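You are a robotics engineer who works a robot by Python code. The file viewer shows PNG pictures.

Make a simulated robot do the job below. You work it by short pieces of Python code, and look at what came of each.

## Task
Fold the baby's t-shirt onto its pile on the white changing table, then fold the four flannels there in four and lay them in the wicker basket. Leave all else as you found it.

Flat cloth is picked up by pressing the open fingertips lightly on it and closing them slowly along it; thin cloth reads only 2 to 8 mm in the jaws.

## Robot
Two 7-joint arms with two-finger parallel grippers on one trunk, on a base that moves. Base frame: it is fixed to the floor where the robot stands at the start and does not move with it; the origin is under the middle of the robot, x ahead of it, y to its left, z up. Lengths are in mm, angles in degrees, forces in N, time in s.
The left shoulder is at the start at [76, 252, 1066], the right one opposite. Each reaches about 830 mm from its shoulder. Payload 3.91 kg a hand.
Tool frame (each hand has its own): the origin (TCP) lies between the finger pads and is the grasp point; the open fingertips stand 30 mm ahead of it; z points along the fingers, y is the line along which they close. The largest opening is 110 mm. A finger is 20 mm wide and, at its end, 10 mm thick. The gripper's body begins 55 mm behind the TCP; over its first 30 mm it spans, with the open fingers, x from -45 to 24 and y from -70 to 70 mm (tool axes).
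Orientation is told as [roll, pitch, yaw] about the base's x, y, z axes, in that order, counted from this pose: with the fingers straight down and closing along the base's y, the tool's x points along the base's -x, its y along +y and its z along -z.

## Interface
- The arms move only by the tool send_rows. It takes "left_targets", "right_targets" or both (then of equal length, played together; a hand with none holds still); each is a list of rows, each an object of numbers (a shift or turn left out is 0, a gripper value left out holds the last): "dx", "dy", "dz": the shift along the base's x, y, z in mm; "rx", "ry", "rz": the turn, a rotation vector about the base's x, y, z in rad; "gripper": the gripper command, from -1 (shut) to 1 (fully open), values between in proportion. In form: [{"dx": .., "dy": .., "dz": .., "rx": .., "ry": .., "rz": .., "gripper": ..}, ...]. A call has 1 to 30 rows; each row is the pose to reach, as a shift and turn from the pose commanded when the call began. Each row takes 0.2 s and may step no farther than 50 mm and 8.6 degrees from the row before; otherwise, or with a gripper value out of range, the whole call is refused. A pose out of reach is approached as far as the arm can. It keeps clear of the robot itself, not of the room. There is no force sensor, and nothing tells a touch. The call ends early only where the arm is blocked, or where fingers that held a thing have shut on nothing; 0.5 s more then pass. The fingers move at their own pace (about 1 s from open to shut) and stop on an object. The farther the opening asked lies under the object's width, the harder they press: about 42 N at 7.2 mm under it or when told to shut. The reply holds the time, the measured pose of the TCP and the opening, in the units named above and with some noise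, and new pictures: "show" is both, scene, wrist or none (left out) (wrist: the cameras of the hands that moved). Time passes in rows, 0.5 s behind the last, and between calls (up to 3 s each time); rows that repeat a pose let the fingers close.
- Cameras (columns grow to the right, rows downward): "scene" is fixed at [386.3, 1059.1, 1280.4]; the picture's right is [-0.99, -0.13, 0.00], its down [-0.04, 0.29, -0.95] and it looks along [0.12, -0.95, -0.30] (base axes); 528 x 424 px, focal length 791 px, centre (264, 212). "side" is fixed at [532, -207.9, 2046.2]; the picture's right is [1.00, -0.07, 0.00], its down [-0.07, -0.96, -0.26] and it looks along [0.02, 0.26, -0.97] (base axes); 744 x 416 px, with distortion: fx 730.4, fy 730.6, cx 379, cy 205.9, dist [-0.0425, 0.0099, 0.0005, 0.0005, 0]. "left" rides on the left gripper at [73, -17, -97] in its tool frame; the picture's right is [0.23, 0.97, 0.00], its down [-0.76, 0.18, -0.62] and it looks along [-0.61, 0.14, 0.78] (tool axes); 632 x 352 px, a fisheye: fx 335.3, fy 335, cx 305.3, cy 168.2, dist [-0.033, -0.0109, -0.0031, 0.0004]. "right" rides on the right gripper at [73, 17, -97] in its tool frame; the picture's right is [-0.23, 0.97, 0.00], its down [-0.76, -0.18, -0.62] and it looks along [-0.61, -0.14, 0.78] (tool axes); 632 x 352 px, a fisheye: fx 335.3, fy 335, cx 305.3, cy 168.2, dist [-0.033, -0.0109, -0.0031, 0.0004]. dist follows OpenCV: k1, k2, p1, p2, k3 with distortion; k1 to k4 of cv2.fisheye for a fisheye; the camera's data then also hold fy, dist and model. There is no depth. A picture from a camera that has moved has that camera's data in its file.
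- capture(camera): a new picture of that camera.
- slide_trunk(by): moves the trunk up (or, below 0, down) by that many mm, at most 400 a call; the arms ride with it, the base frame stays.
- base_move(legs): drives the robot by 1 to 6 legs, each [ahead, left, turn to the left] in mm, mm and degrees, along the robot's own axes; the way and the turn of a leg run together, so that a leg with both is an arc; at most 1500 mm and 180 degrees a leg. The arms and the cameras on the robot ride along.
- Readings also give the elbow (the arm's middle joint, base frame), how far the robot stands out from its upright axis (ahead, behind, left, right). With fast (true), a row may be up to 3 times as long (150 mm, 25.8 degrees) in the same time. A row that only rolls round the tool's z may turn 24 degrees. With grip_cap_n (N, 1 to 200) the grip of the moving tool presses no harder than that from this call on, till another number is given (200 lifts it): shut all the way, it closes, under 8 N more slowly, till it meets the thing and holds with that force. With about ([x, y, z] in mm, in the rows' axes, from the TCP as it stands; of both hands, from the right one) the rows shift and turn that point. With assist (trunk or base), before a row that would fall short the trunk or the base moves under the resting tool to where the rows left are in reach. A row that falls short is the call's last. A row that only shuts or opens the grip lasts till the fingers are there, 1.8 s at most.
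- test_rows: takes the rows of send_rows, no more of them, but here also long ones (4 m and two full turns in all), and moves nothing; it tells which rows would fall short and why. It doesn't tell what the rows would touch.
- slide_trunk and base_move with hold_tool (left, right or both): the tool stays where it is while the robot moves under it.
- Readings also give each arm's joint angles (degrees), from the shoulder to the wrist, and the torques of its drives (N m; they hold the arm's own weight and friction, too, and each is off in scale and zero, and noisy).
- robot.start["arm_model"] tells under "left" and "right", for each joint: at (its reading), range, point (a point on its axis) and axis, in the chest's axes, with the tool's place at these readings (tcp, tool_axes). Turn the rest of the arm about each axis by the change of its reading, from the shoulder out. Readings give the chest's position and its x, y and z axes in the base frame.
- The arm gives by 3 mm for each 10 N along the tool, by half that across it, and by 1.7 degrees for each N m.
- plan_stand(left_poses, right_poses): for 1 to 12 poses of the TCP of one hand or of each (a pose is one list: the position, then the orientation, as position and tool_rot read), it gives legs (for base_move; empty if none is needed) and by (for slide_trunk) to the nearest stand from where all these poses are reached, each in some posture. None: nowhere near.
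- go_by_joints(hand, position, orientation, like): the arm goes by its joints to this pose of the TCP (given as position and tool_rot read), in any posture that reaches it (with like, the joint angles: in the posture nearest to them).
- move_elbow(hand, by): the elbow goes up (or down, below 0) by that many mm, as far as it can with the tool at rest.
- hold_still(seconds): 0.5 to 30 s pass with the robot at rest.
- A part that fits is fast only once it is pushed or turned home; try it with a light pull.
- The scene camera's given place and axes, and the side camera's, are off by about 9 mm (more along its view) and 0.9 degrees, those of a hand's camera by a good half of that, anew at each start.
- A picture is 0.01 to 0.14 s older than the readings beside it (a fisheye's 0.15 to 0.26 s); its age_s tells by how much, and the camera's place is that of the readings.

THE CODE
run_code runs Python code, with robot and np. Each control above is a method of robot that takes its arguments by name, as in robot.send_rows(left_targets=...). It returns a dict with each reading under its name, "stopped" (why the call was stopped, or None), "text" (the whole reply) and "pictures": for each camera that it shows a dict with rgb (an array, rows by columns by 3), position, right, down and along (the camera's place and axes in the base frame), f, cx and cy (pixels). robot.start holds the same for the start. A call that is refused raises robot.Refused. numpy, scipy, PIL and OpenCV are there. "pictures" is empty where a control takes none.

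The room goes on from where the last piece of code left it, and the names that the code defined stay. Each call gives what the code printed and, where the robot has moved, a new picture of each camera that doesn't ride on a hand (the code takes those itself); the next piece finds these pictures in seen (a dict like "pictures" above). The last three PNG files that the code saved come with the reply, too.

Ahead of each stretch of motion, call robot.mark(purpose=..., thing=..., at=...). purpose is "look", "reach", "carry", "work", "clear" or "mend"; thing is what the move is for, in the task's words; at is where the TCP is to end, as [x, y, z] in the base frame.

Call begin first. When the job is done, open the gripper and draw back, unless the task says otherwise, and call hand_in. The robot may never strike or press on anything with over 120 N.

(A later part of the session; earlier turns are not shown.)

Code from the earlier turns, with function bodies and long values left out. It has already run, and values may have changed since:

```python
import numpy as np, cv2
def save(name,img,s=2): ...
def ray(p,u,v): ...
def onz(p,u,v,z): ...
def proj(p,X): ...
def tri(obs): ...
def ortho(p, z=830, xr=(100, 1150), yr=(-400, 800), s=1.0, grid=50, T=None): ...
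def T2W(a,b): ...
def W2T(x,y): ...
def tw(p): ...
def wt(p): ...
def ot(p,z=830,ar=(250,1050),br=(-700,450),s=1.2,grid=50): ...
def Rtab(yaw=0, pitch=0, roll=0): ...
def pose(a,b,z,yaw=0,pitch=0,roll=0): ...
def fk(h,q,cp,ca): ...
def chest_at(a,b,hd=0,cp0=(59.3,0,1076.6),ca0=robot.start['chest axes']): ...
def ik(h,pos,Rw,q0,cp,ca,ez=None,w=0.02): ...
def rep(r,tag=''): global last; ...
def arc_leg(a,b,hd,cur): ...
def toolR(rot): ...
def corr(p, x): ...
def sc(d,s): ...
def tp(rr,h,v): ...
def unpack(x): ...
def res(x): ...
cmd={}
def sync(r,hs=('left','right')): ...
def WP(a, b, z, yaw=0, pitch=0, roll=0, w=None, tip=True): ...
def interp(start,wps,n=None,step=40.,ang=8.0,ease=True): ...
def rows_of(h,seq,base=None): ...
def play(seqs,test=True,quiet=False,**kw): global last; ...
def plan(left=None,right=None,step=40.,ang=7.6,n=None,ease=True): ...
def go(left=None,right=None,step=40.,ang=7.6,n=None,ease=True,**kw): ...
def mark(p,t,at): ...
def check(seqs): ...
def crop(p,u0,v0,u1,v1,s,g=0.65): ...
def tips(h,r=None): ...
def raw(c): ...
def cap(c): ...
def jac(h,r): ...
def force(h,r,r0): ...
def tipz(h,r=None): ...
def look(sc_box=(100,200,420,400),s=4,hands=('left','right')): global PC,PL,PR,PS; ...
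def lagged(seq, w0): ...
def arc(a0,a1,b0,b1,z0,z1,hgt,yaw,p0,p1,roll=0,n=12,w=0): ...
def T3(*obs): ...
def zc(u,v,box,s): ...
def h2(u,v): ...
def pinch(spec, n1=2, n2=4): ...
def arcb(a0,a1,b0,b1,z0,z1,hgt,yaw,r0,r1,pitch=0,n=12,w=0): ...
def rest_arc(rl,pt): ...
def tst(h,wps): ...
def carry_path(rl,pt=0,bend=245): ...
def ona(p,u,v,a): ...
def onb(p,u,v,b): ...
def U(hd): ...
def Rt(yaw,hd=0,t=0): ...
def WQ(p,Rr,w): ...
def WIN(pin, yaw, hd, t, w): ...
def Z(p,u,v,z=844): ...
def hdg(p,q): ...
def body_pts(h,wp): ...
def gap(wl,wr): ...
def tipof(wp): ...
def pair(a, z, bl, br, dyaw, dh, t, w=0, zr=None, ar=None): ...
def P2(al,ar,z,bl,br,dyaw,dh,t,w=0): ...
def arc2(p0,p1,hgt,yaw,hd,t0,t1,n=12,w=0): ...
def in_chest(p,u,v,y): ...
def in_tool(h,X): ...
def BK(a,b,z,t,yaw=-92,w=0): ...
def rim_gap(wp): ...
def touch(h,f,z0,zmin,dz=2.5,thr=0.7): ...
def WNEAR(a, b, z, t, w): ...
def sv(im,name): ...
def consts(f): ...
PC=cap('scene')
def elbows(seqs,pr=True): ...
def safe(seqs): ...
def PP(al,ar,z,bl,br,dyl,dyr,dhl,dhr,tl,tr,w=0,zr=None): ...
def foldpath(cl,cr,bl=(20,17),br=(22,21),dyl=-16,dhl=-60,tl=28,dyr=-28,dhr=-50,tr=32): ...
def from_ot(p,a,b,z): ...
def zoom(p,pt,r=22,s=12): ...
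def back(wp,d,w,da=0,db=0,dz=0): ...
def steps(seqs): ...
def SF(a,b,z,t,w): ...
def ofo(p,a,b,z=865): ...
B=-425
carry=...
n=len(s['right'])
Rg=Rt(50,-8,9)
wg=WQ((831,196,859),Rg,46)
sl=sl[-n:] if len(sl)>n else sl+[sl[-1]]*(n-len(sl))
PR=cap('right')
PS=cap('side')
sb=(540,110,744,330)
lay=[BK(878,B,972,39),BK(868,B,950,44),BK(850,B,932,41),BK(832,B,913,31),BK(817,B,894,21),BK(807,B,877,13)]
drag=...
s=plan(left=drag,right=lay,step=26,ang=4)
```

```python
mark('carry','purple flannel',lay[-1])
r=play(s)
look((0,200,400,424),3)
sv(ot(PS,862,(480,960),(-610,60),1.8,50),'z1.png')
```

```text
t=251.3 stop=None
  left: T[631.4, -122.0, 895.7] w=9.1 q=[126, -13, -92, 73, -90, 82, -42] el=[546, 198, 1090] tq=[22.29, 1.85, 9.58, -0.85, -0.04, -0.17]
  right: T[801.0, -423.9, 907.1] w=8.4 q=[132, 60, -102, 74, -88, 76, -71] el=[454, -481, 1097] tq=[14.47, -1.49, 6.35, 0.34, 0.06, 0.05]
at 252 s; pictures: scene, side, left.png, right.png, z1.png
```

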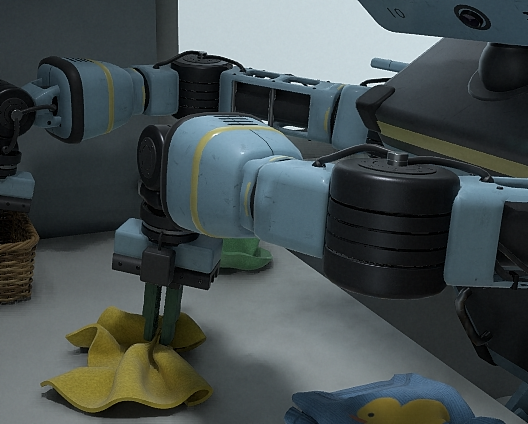

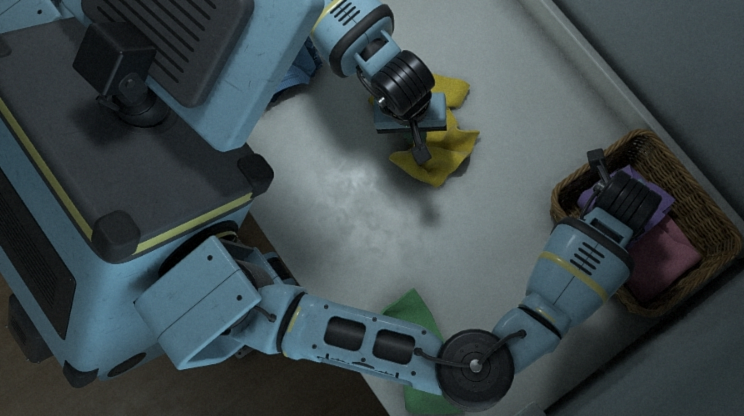

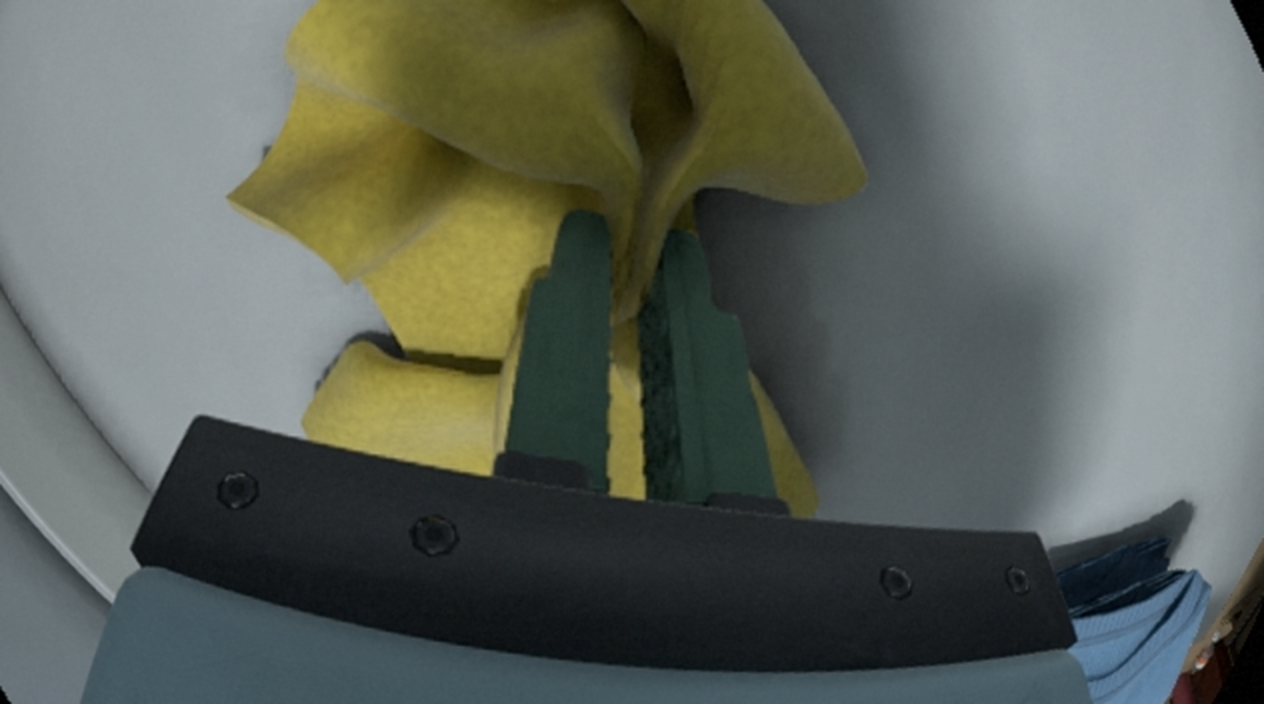

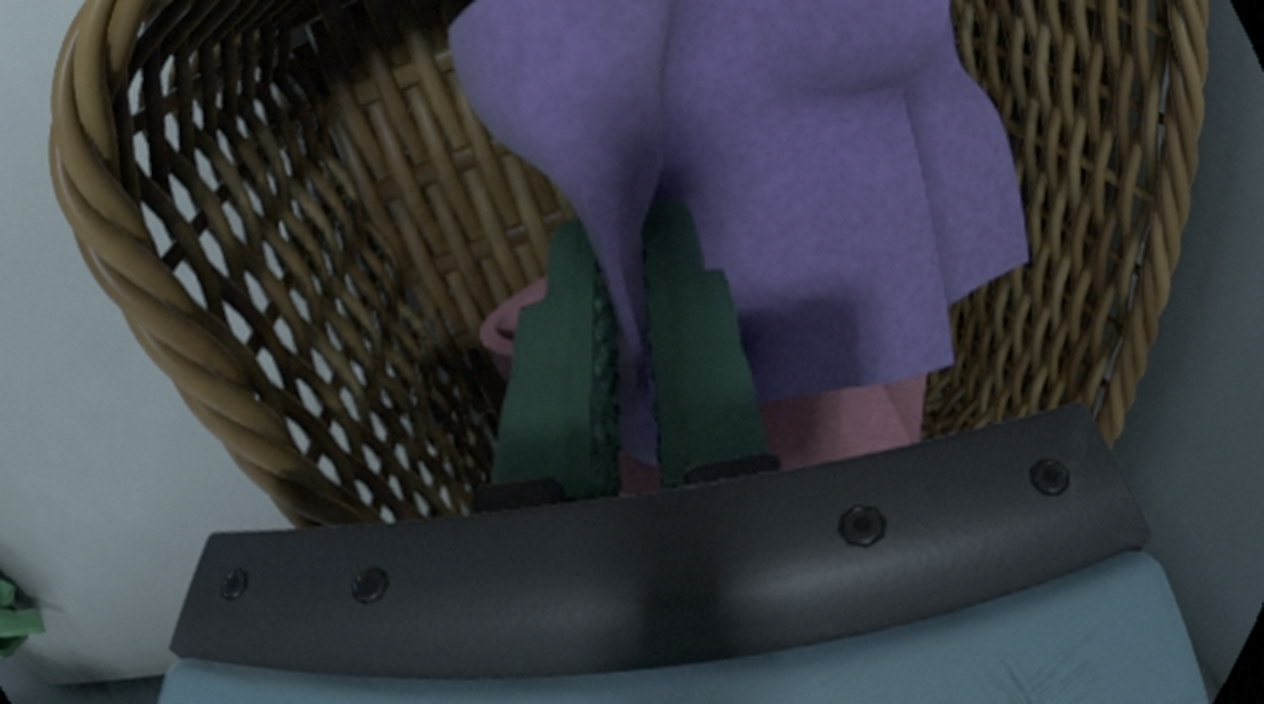

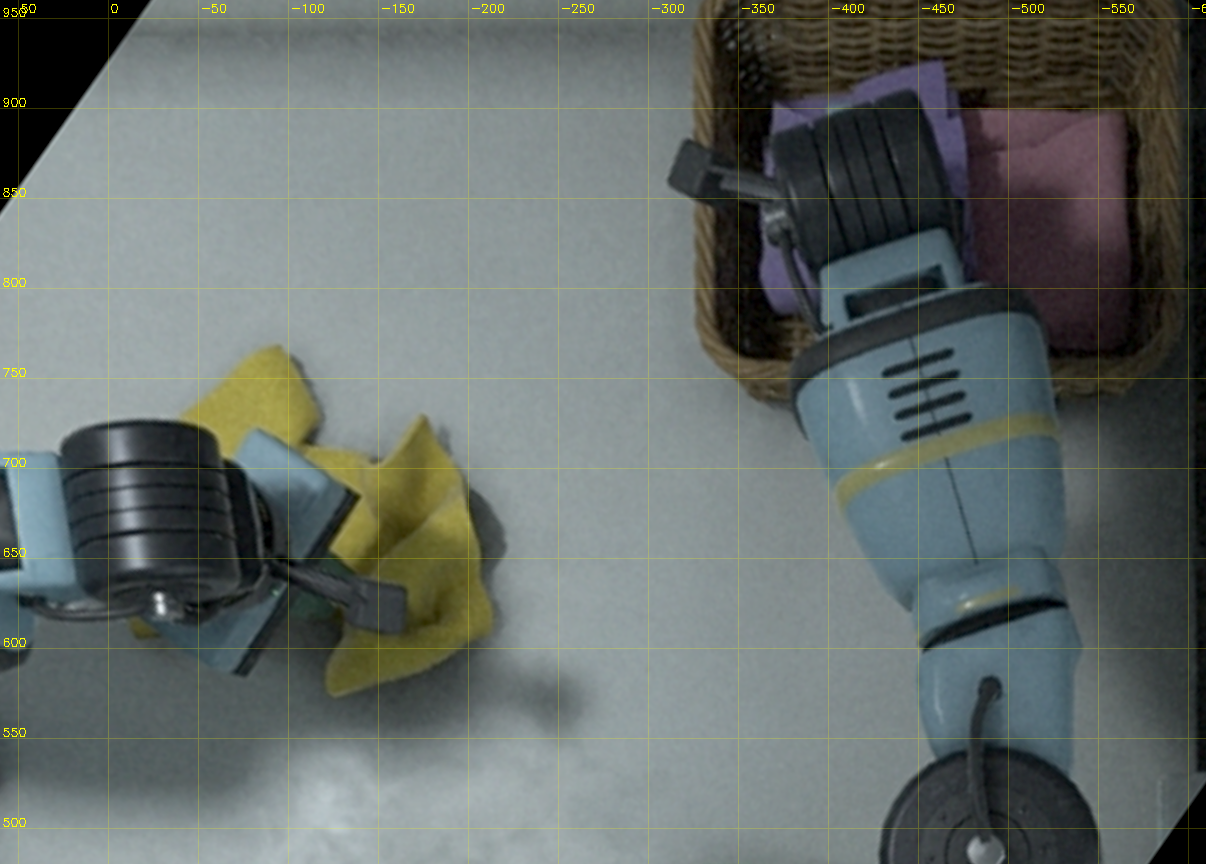

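```python
sv(crop(PC,20,290,230,424,6),'z1.png')
sv(crop(PS,380,60,500,200,6),'z2.png')
c1=T3((PC,42,384),(PS,469,87)); c2=T3((PC,67,336),(PS,479.5,132),(PL,*h2(228,197)))
relR=[BK(803,B,877,11,w=0),BK(799,B,877,9,w=18),BK(795,B,879,6,w=26),BK(788,B,882,3,w=28),BK(783,B,888,1,w=28),BK(782,B,905,0,w=28),BK(784,B,935,0,w=30)]
print([rim_gap(w_) for w_ in relR])
```

```text
[770.2 -94.9 850. ] [0.6, 0.6]
[ 729.3 -177.4  862.5] [2.1, 1.0, 2.5]
[17, 20, 25, 19, 16, 16, 19]
at 252 s; pictures: z1.png, z2.png
```

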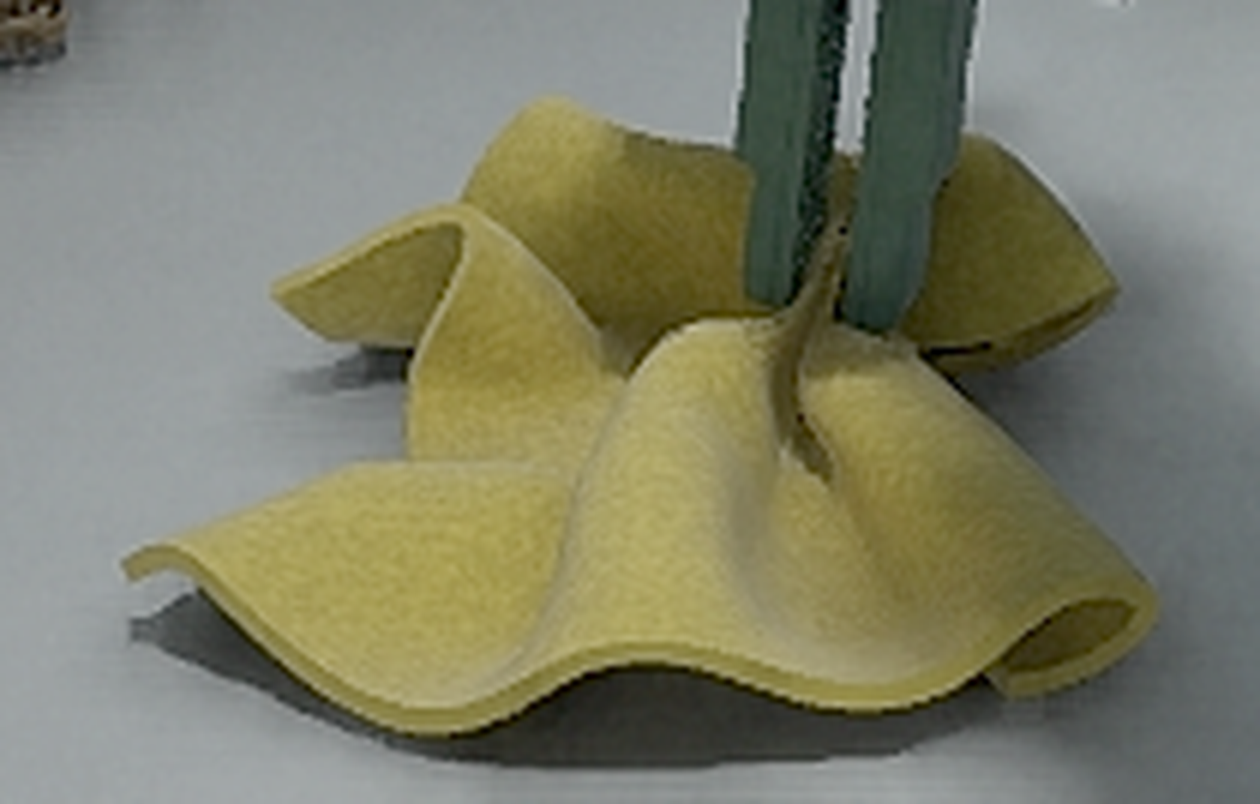

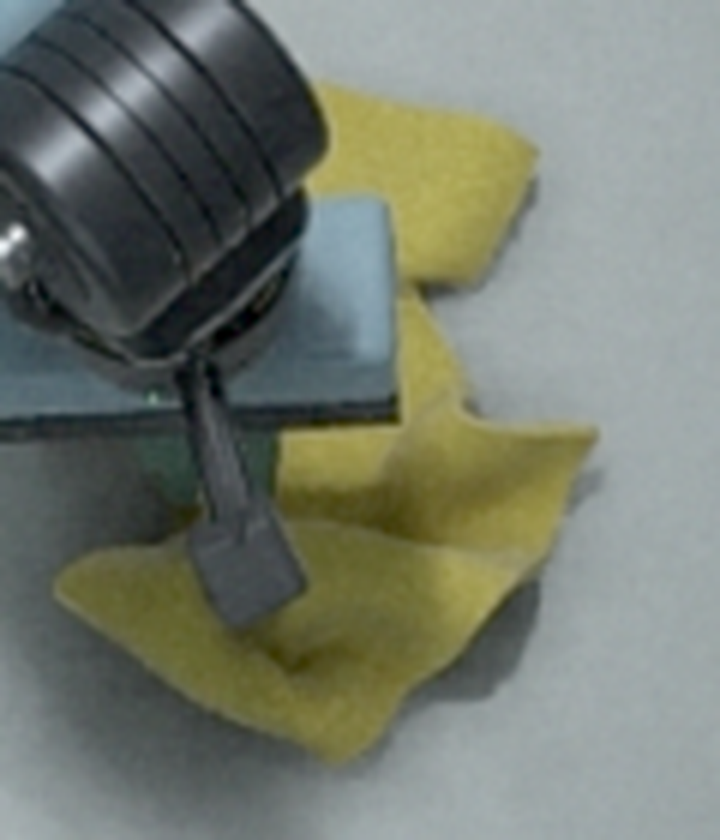

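```python
Rl=Rt(55,-45,8)
relL=[WQ((628,-118,864),Rl,0),WQ((618,-108,863),Rl,0),WQ((611,-101,862),Rl,0),WQ((609,-99,862),Rl,20),WQ((609,-99,866),Rl,38),WQ((609,-99,882),Rl,40),WQ((612,-98,908),Rl,40)]
wayL=[WQ((660,-82,935),Rt(68,-45,3),40),WQ((728,-66,915),Rt(80,170,3),38)]
wayR=[WQ((780,-415,975),Rt(-92,0,0),32),WQ((745,-360,1000),Rt(-92,0,0),36),WQ((705,-300,985),Rt(-92,90,4),38)]
s={'left':relL+interp(relL[-1],wayL,7),'right':relR+interp(relR[-1],wayR,7)}
steps(s); safe(s)
print([int(gap(a_,b_)) for a_,b_ in zip(s['left'],s['right'])])
mark('clear','purple flannel',wayR[-1])
r=play(s)
look((20,270,260,424),5)
sv(ot(PS,870,(700,960),(-610,-320),3,50),'z2.png')
```

```text
left 14 max step 26.2 ang 4.5
right 14 max step 32.6 ang 3.0
[204, 219, 230, 234, 234, 235, 236, 231, 220, 183, 141, 107, 84, 74]
TEST: left hand would fall short: row 13, 14 (row 13: the arm would meet the robot's body; short by 22.0 mm and 4.0 degrees; no clear posture reaches the last pose from here; it does with the base 100.0 mm ahead and 0.0 to the left; it does with the tool turned by [5.0, -14.0, 0.0] degrees about the base axes; with assist the robot looks for a place from which the rows are in reach)
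Traceback (most recent call last):
  File "code121", line 9, in <module>
    r=play(s)
  File "code10", line 42, in play
    print('TEST:',t);raise RuntimeError('not in reach')
                     ^^^^^^^^^^^^^^^^^^^^^^^^^^^^^^^^^^
RuntimeError: not in reach
at 252 s; pictures: scene, side
```

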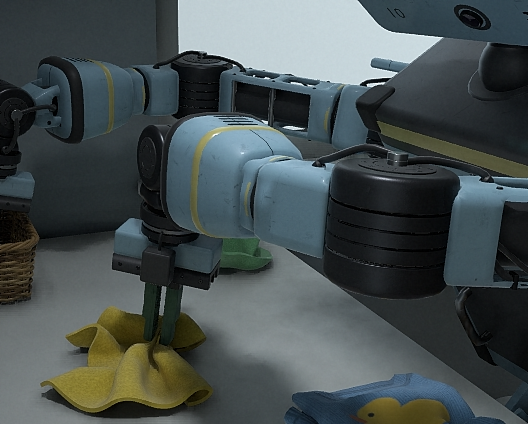

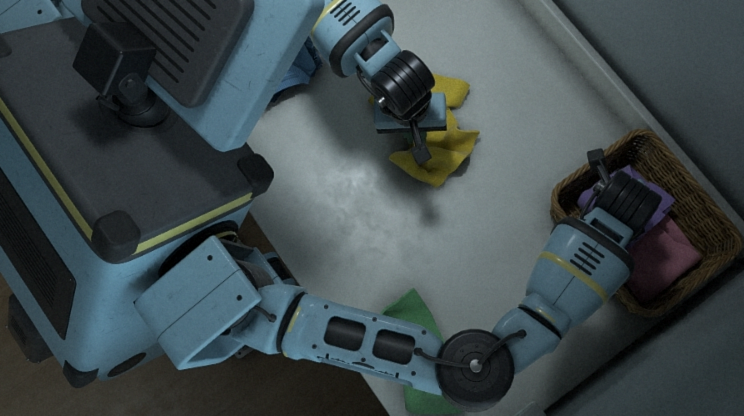

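```python
def RL(yaw,hd,t,hd2,t2):
    from scipy.spatial.transform import Rotation as Rot
    return Rt(0,hd2,t2)*Rt(0,0,0).inv()*Rt(yaw,hd,t)
for db,da in [(55,-5),(45,-20),(60,-25)]:
  for side in (0,5,10):
    p=(770+da-11,-95+db+2)
    way=[WQ((660,-70,935),Rt(68,-45,3),40),WQ((p[0],p[1],905),RL(80,170,4,-100,side),38),WQ((p[0],p[1],842),RL(80,170,4,-100,side),38)]
    print(db,da,side,end=' '); tst('left',way)
```

```text
55 -5 0 left left hand would fall short: row 2, 3 (row 2: the arm would meet the robot's body; short by 40.0 mm and 6.0 degrees; no clear posture reaches the last pose from here; it does with the base 100.0 mm ahead and 0.0 to the left; it does with the tool turned by [5.0, -14.0, 0.0] degrees about the base axes; with assist the robot looks for a place from which the rows are in reach)
55 -5 5 left left hand would fall short: row 2, 3 (row 2: the arm would meet the robot's body; short by 17.0 mm and 2.0 degrees; another posture of the arm reaches the last pose; with assist the robot looks for a place from which the rows are in reach)
55 -5 10 left every row is in reach
45 -20 0 left left hand would fall short: row 2, 3 (row 2: the arm would meet the robot's body; short by 34.0 mm and 5.0 degrees; no clear posture reaches the last pose from here; it does with the base 100.0 mm ahead and 0.0 to the left; it does with the tool turned by [5.0, -14.0, 0.0] degrees about the base axes; with assist the robot looks for a place from which the rows are in reach)
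45 -20 5 left left hand would fall short: row 2 (row 2: the arm would meet the robot's body; short by 10.0 mm and 2.0 degrees; another posture of the arm reaches the last pose; with assist the robot looks for a place from which the rows are in reach)
45 -20 10 left every row is in reach
60 -25 0 left every row is in reach
60 -25 5 left every row is in reach
60 -25 10 left every row is in reach
at 252 s; pictures: scene, side
```

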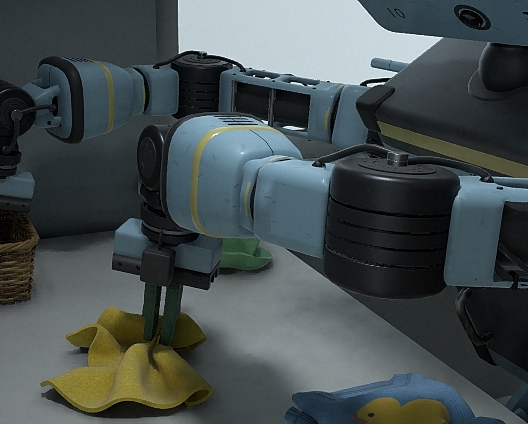

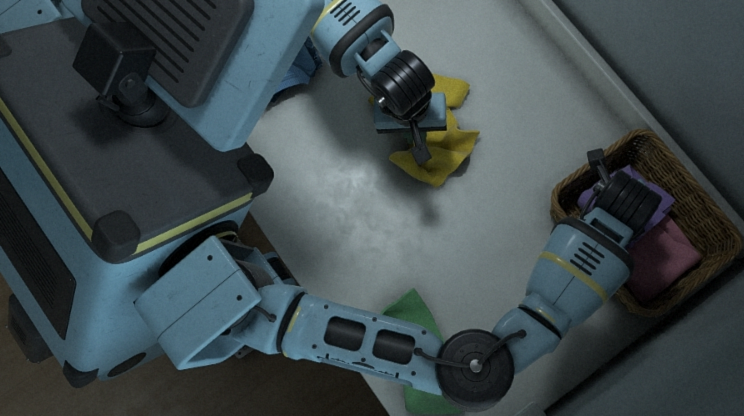

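```python
def Rl(y): return Rt(y,-45,8)
relL=[WQ((627,-116,865),Rl(59),0),WQ((615,-102,864),Rl(64),0),WQ((606,-90,863),Rl(69),0),WQ((604,-88,862),Rl(70),20),WQ((604,-88,866),Rl(70),38),WQ((604,-88,882),Rl(70),40),WQ((607,-87,908),Rl(72),40)]
wayL=[WQ((655,-60,935),Rt(80,-60,6),40),WQ((712,-28,915),RL(90,180,3,-90,5),38)]
wayR=[WQ((780,-415,975),Rt(-92,0,0),32),WQ((745,-350,1000),Rt(-88,0,0),36),WQ((700,-275,985),Rt(-82,90,4),38)]
s={'left':relL+interp(relL[-1],wayL,7),'right':relR+interp(relR[-1],wayR,7)}
steps(s); safe(s)
print([int(gap(a_,b_)) for a_,b_ in zip(s['left'],s['right'])])
mark('clear','purple flannel',wayR[-1])
r=play(s)
look((20,270,260,424),5)
sv(ot(PS,870,(700,960),(-610,-320),3,50),'z2.png')
```

```text
left 14 max step 26.2 ang 5.0
right 14 max step 36.1 ang 3.0
[208, 229, 248, 250, 250, 251, 249, 239, 220, 184, 145, 117, 99, 94]
 t=255.7 stop=None
  left: T[713.1, -25.2, 944.9] w=37.2 q=[129, -4, -88, 61, -80, 92, -28] el=[554, 248, 1107] tq=[26.27, 0.81, 8.57, -0.42, -0.03, -0.06]
  right: T[700.1, -276.9, 1014.9] w=36.9 q=[146, 57, -99, 96, -73, 97, -55] el=[456, -469, 1145] tq=[14.51, -4.39, 6.99, -1.03, 0.07, -0.06]
at 256 s; pictures: scene, side, right.png, z1.png, z2.png
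```

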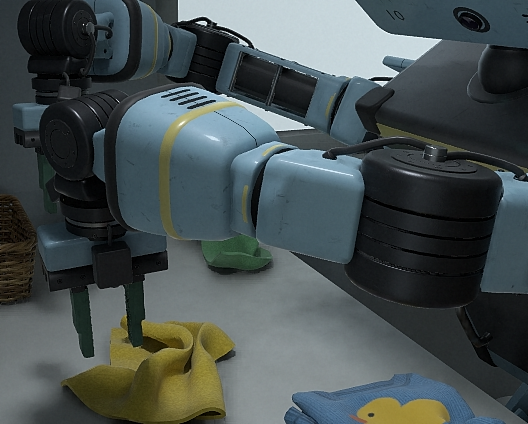

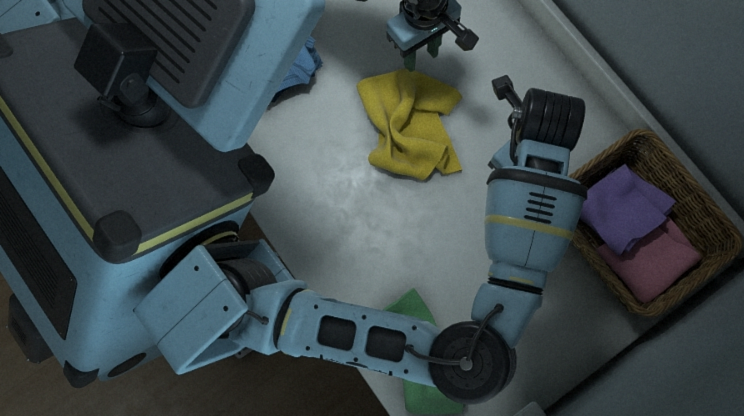

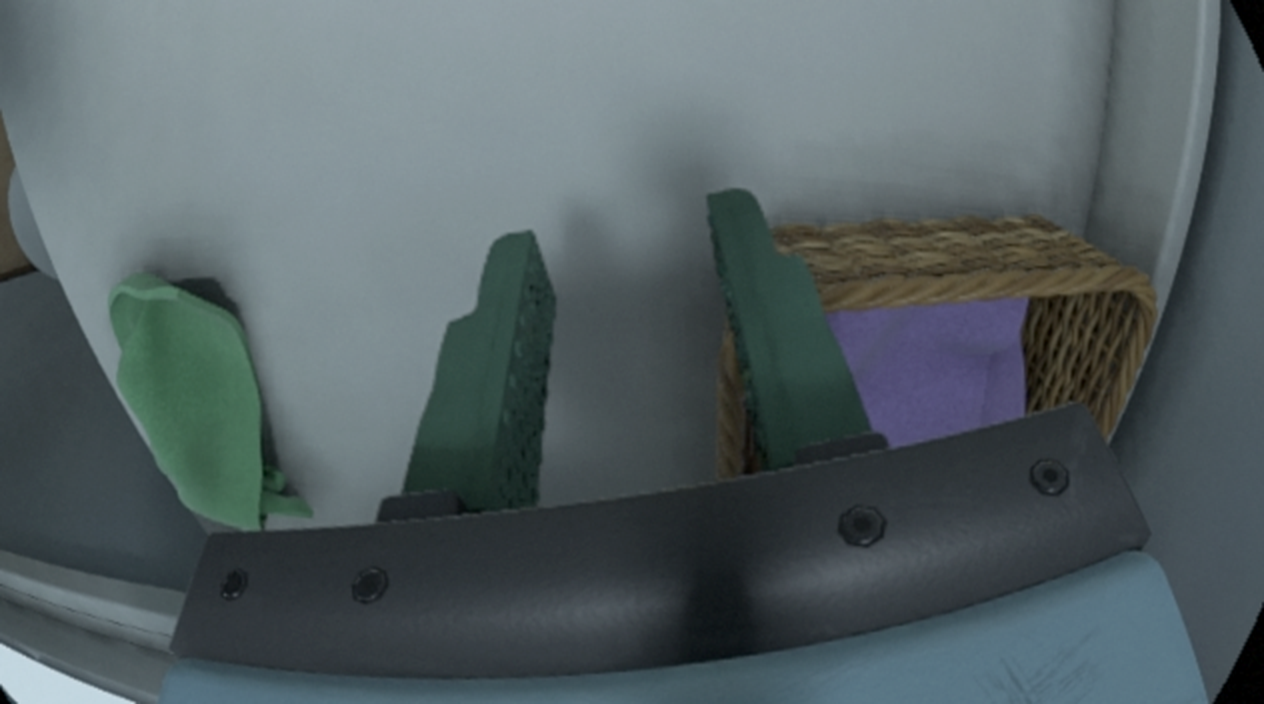

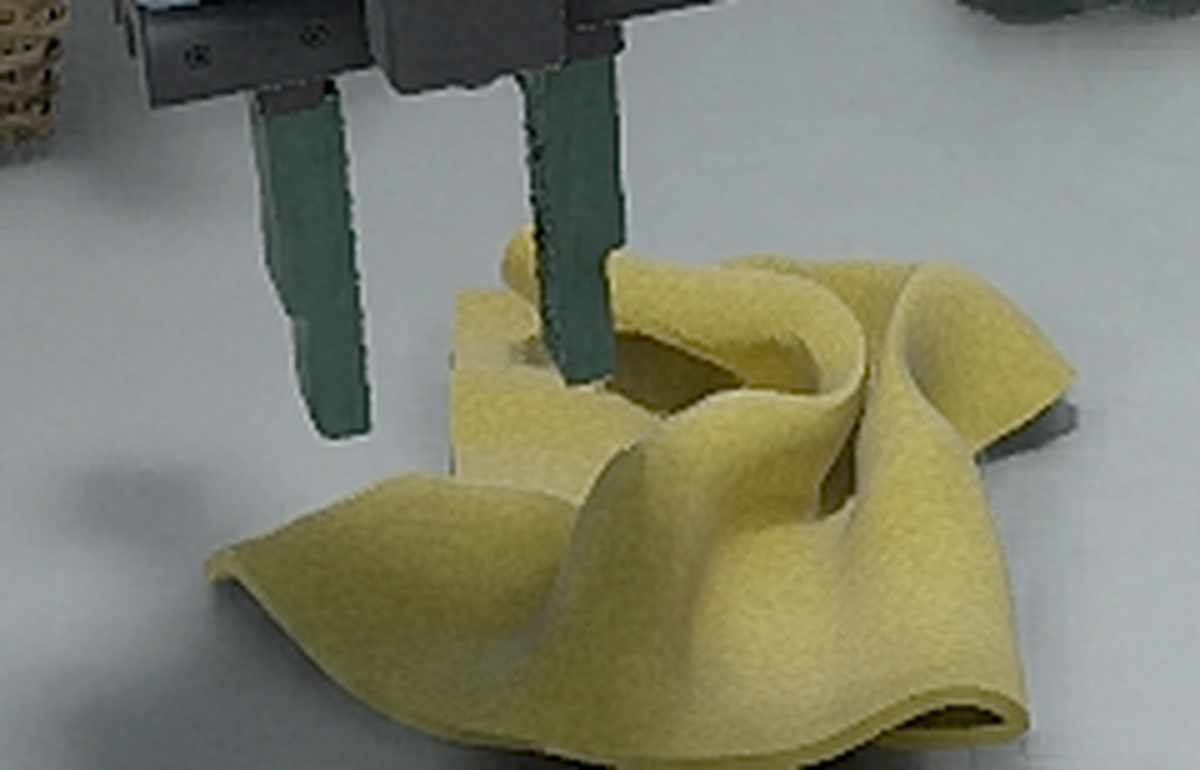

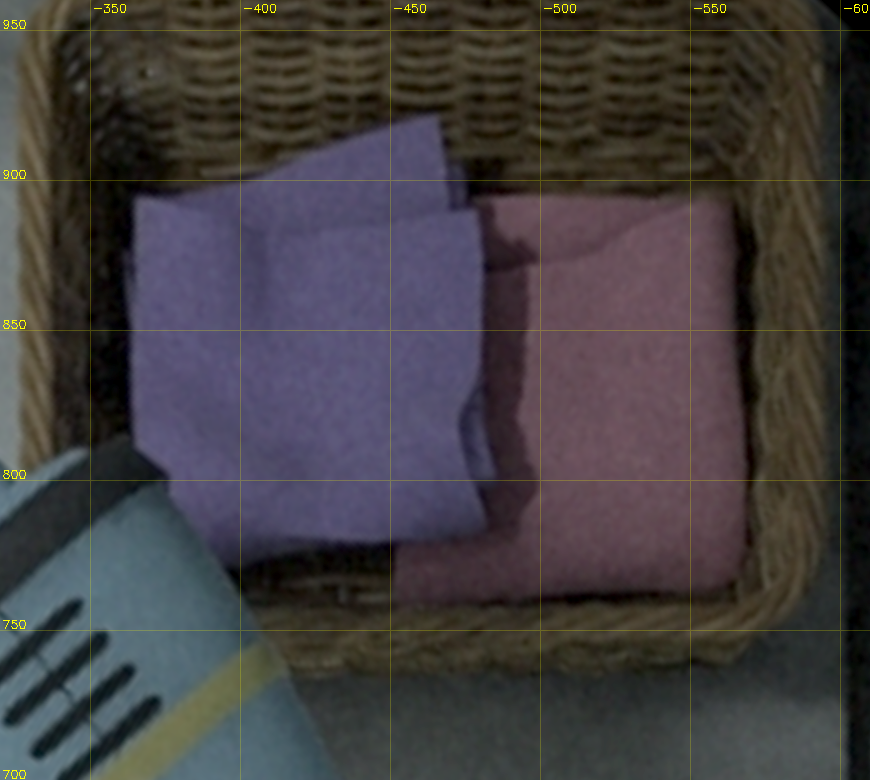

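```python
PL=cap('left'); sv(crop(PL,0,0,632,352,2),'left.png')
sv(crop(PS,350,60,480,190,7),'z1.png')
sv(ot(PS,850,(520,780),(-240,40),3.5,20),'z2.png')
box=(20,270,260,424)
c1=T3((PC,*zc(208,570,box,5)),(PS,461,96.5))
```

```text
[749.7 -99.4 843.7] [0.5, 0.5]
at 256 s; pictures: left.png, z1.png, z2.png
```

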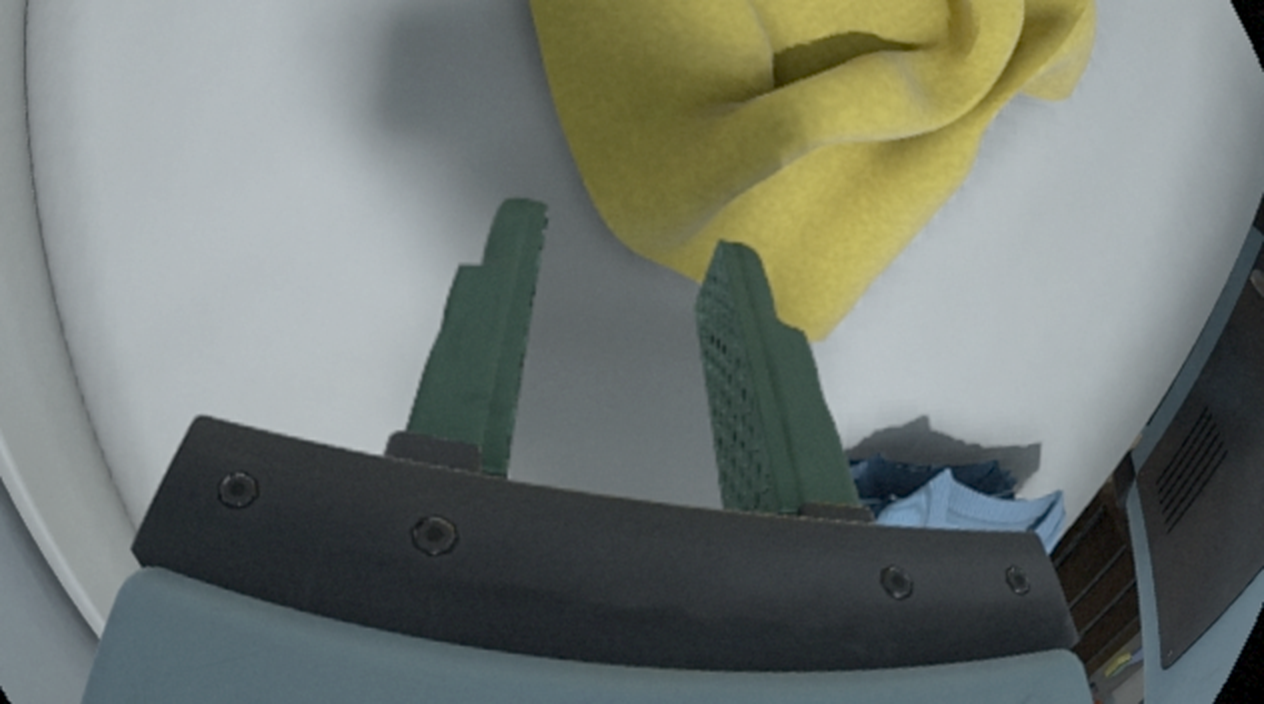

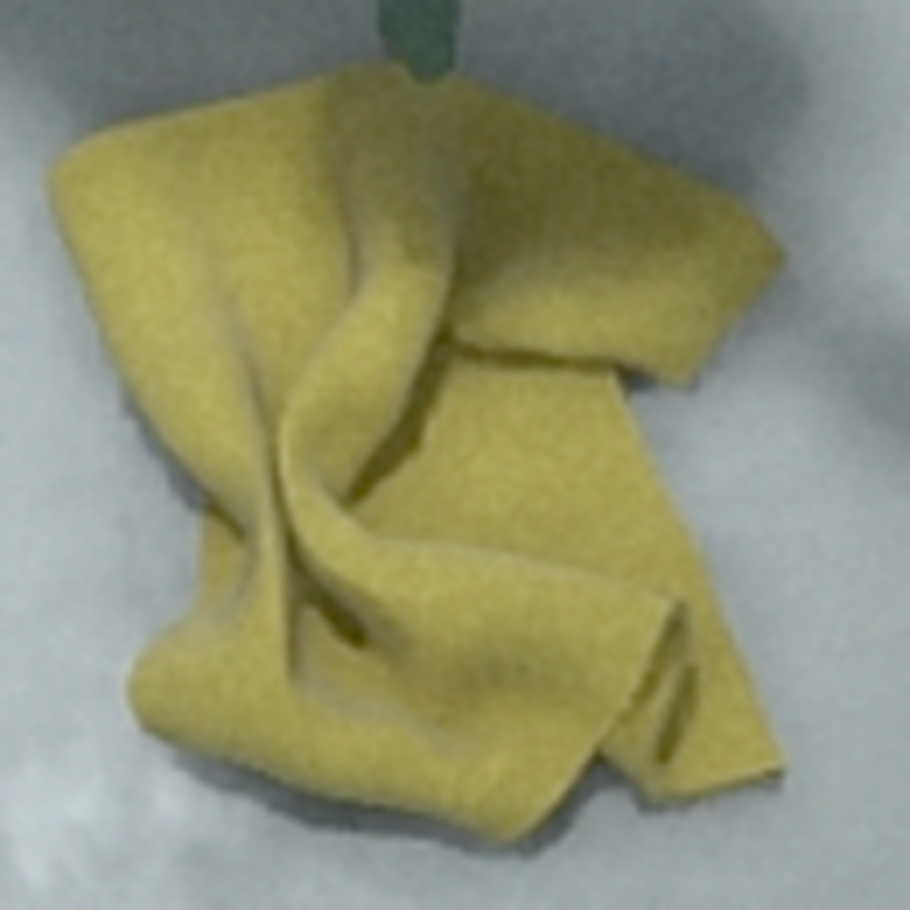

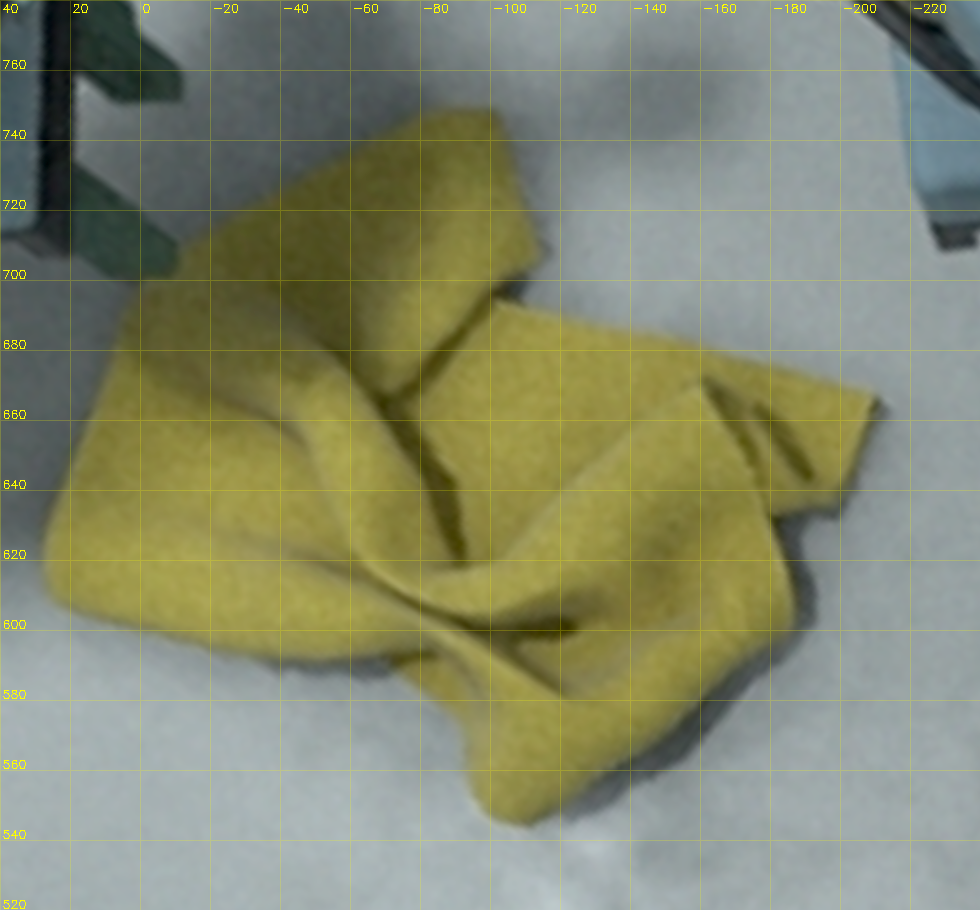

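```python
pin=[724,-84,843]; Y,HD=-120,150
pre=WIN([724,-84,905],Y,HD,5,40)
wayL=[WQ((660,25,950),Rt(105,-90,10),38),WQ((630,65,965),Rt(120,-90,14),38)]
wayR=[WQ((725,-180,965),Rt(-102,120,4),40),pre]
s=plan(left=wayL,right=wayR,step=26); steps(s); safe(s)
print([int(gap(a_,b_)) for a_,b_ in zip(s['left'],s['right'])], gap(wayL[-1],WIN(pin,Y,HD,5,40)))
mark('reach','yellow flannel',pre)
r=play(s)
look((20,270,260,424),5,hands=('right',))
sv(ot(PR,850,(660,800),(-170,-20),6,20),'z2.png')
```

```text
left 9 max step 17.0 ang 4.6
right 9 max step 24.8 ang 5.1
[78, 65, 56, 55, 60, 71, 79, 76, 77] 82.42471116963318
 t=258.0 stop=None
  left: T[629.0, 72.9, 994.5] w=37.2 q=[132, 23, -83, 102, -76, 85, 17] el=[531, 407, 1125] tq=[23.91, 0.15, 9.46, -1.01, 0.12, -0.11]
  right: T[743.8, -95.1, 933.0] w=39.9 q=[137, 28, -104, 82, -71, 86, -6] el=[556, -335, 1139] tq=[18.57, 0.12, 7.55, -1.22, -0.05, -0.08]
at 258 s; pictures: scene, side, right.png, z1.png, z2.png
```

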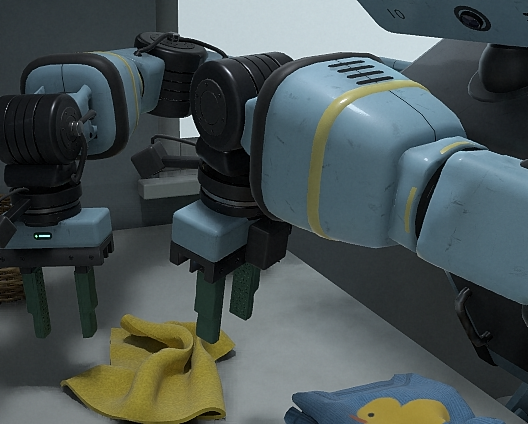

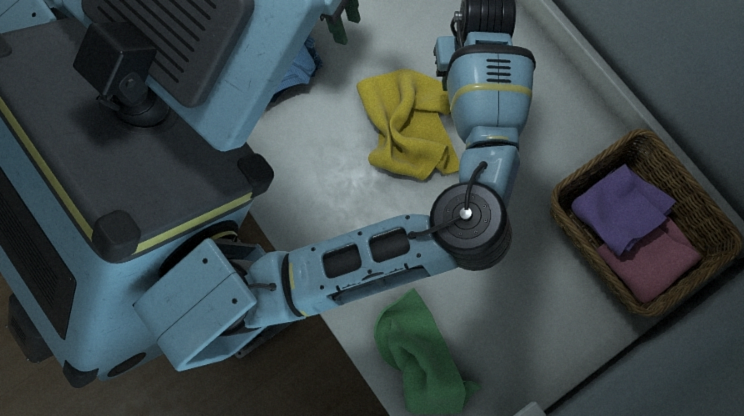

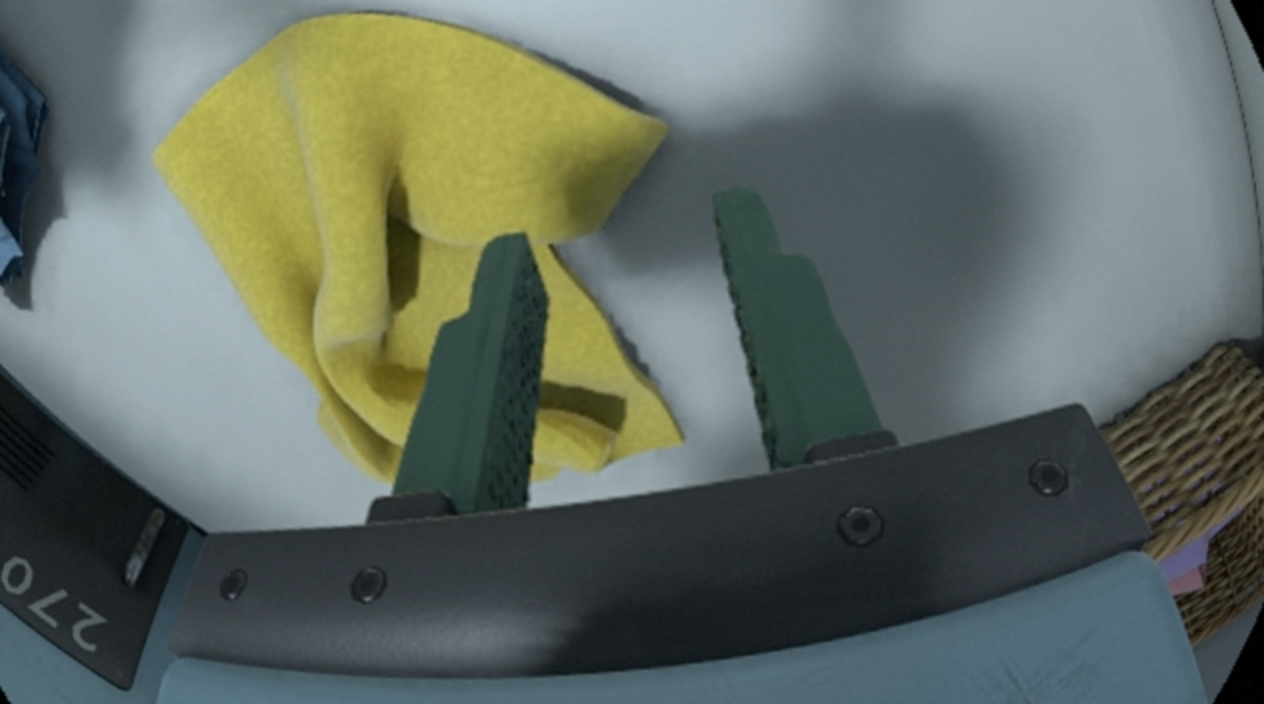

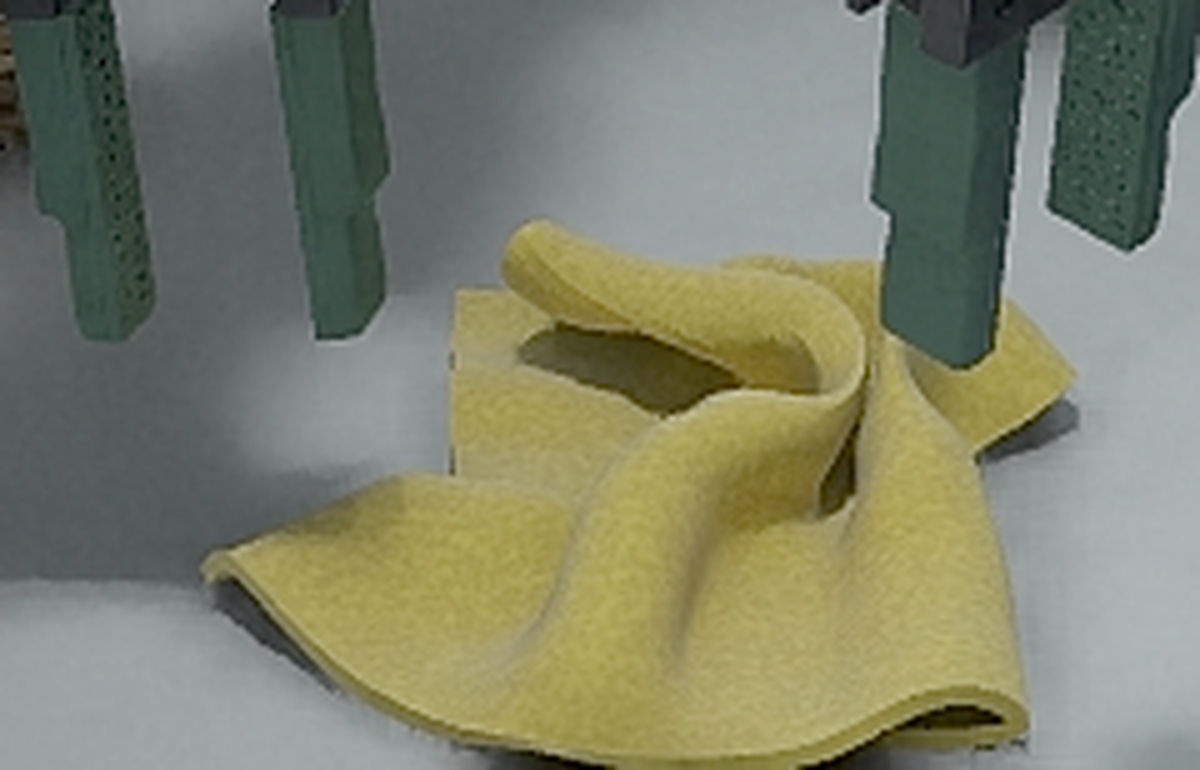

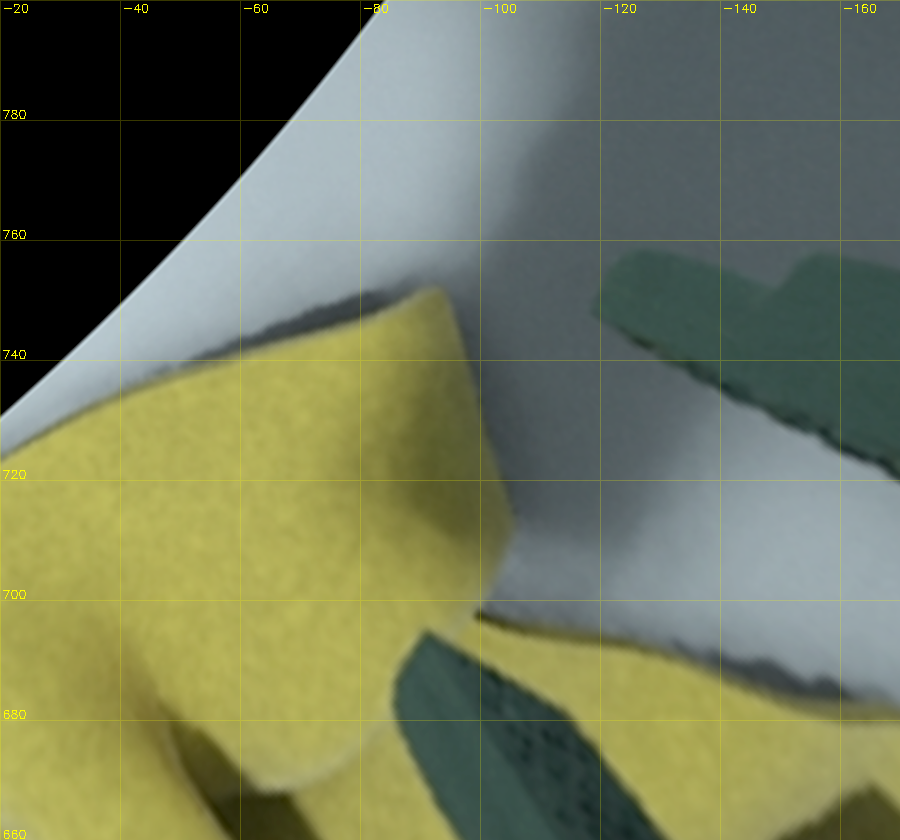

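```python
pin=[726,-81.5,842.8]; Y,HD=-119,151
w0=WIN(pin,Y,HD,5,42); up=WIN([726,-81.5,868],Y,HD,5,42)
mark('reach','yellow flannel',w0)
r=play({'right':interp(cmd['right'],[up],2,ease=False)+interp(up,[w0],3)})
d=wt(np.array(r['right_position']))[2]-cmd['right'][0][2]; print('deflection',d)
if d>0.6:
    r=play({'right':lagged(interp(cmd['right'],[WIN(pin,Y,HD,5,0)],6,ease=False),42)})
look((20,270,260,424),5,hands=('right',))
```

```text
t=259.3 stop=None
  left: T[628.7, 72.6, 994.6] w=37.2 q=[132, 23, -83, 101, -76, 85, 17] el=[530, 406, 1125] tq=[23.2, 0.16, 9.79, -1.17, -0.04, -0.24]
  right: T[746.4, -93.1, 872.7] w=42.9 q=[131, 28, -106, 82, -75, 81, -7] el=[563, -332, 1108] tq=[16.62, -0.43, 5.72, -1.08, -0.07, -0.22]
deflection 1.8444296549486126
 t=261.1 stop=None
  left: T[628.7, 72.7, 994.5] w=37.2 q=[132, 23, -83, 101, -76, 85, 17] el=[530, 406, 1125] tq=[23.51, 0.29, 9.92, -1.1, -0.09, -0.17]
  right: T[730.5, -84.1, 873.9] w=2.7 q=[132, 29, -105, 86, -76, 80, -4] el=[561, -335, 1110] tq=[16.37, 0.09, 6.0, -0.47, -0.14, -0.12]
at 261 s; pictures: scene, side, right.png, z1.png
```

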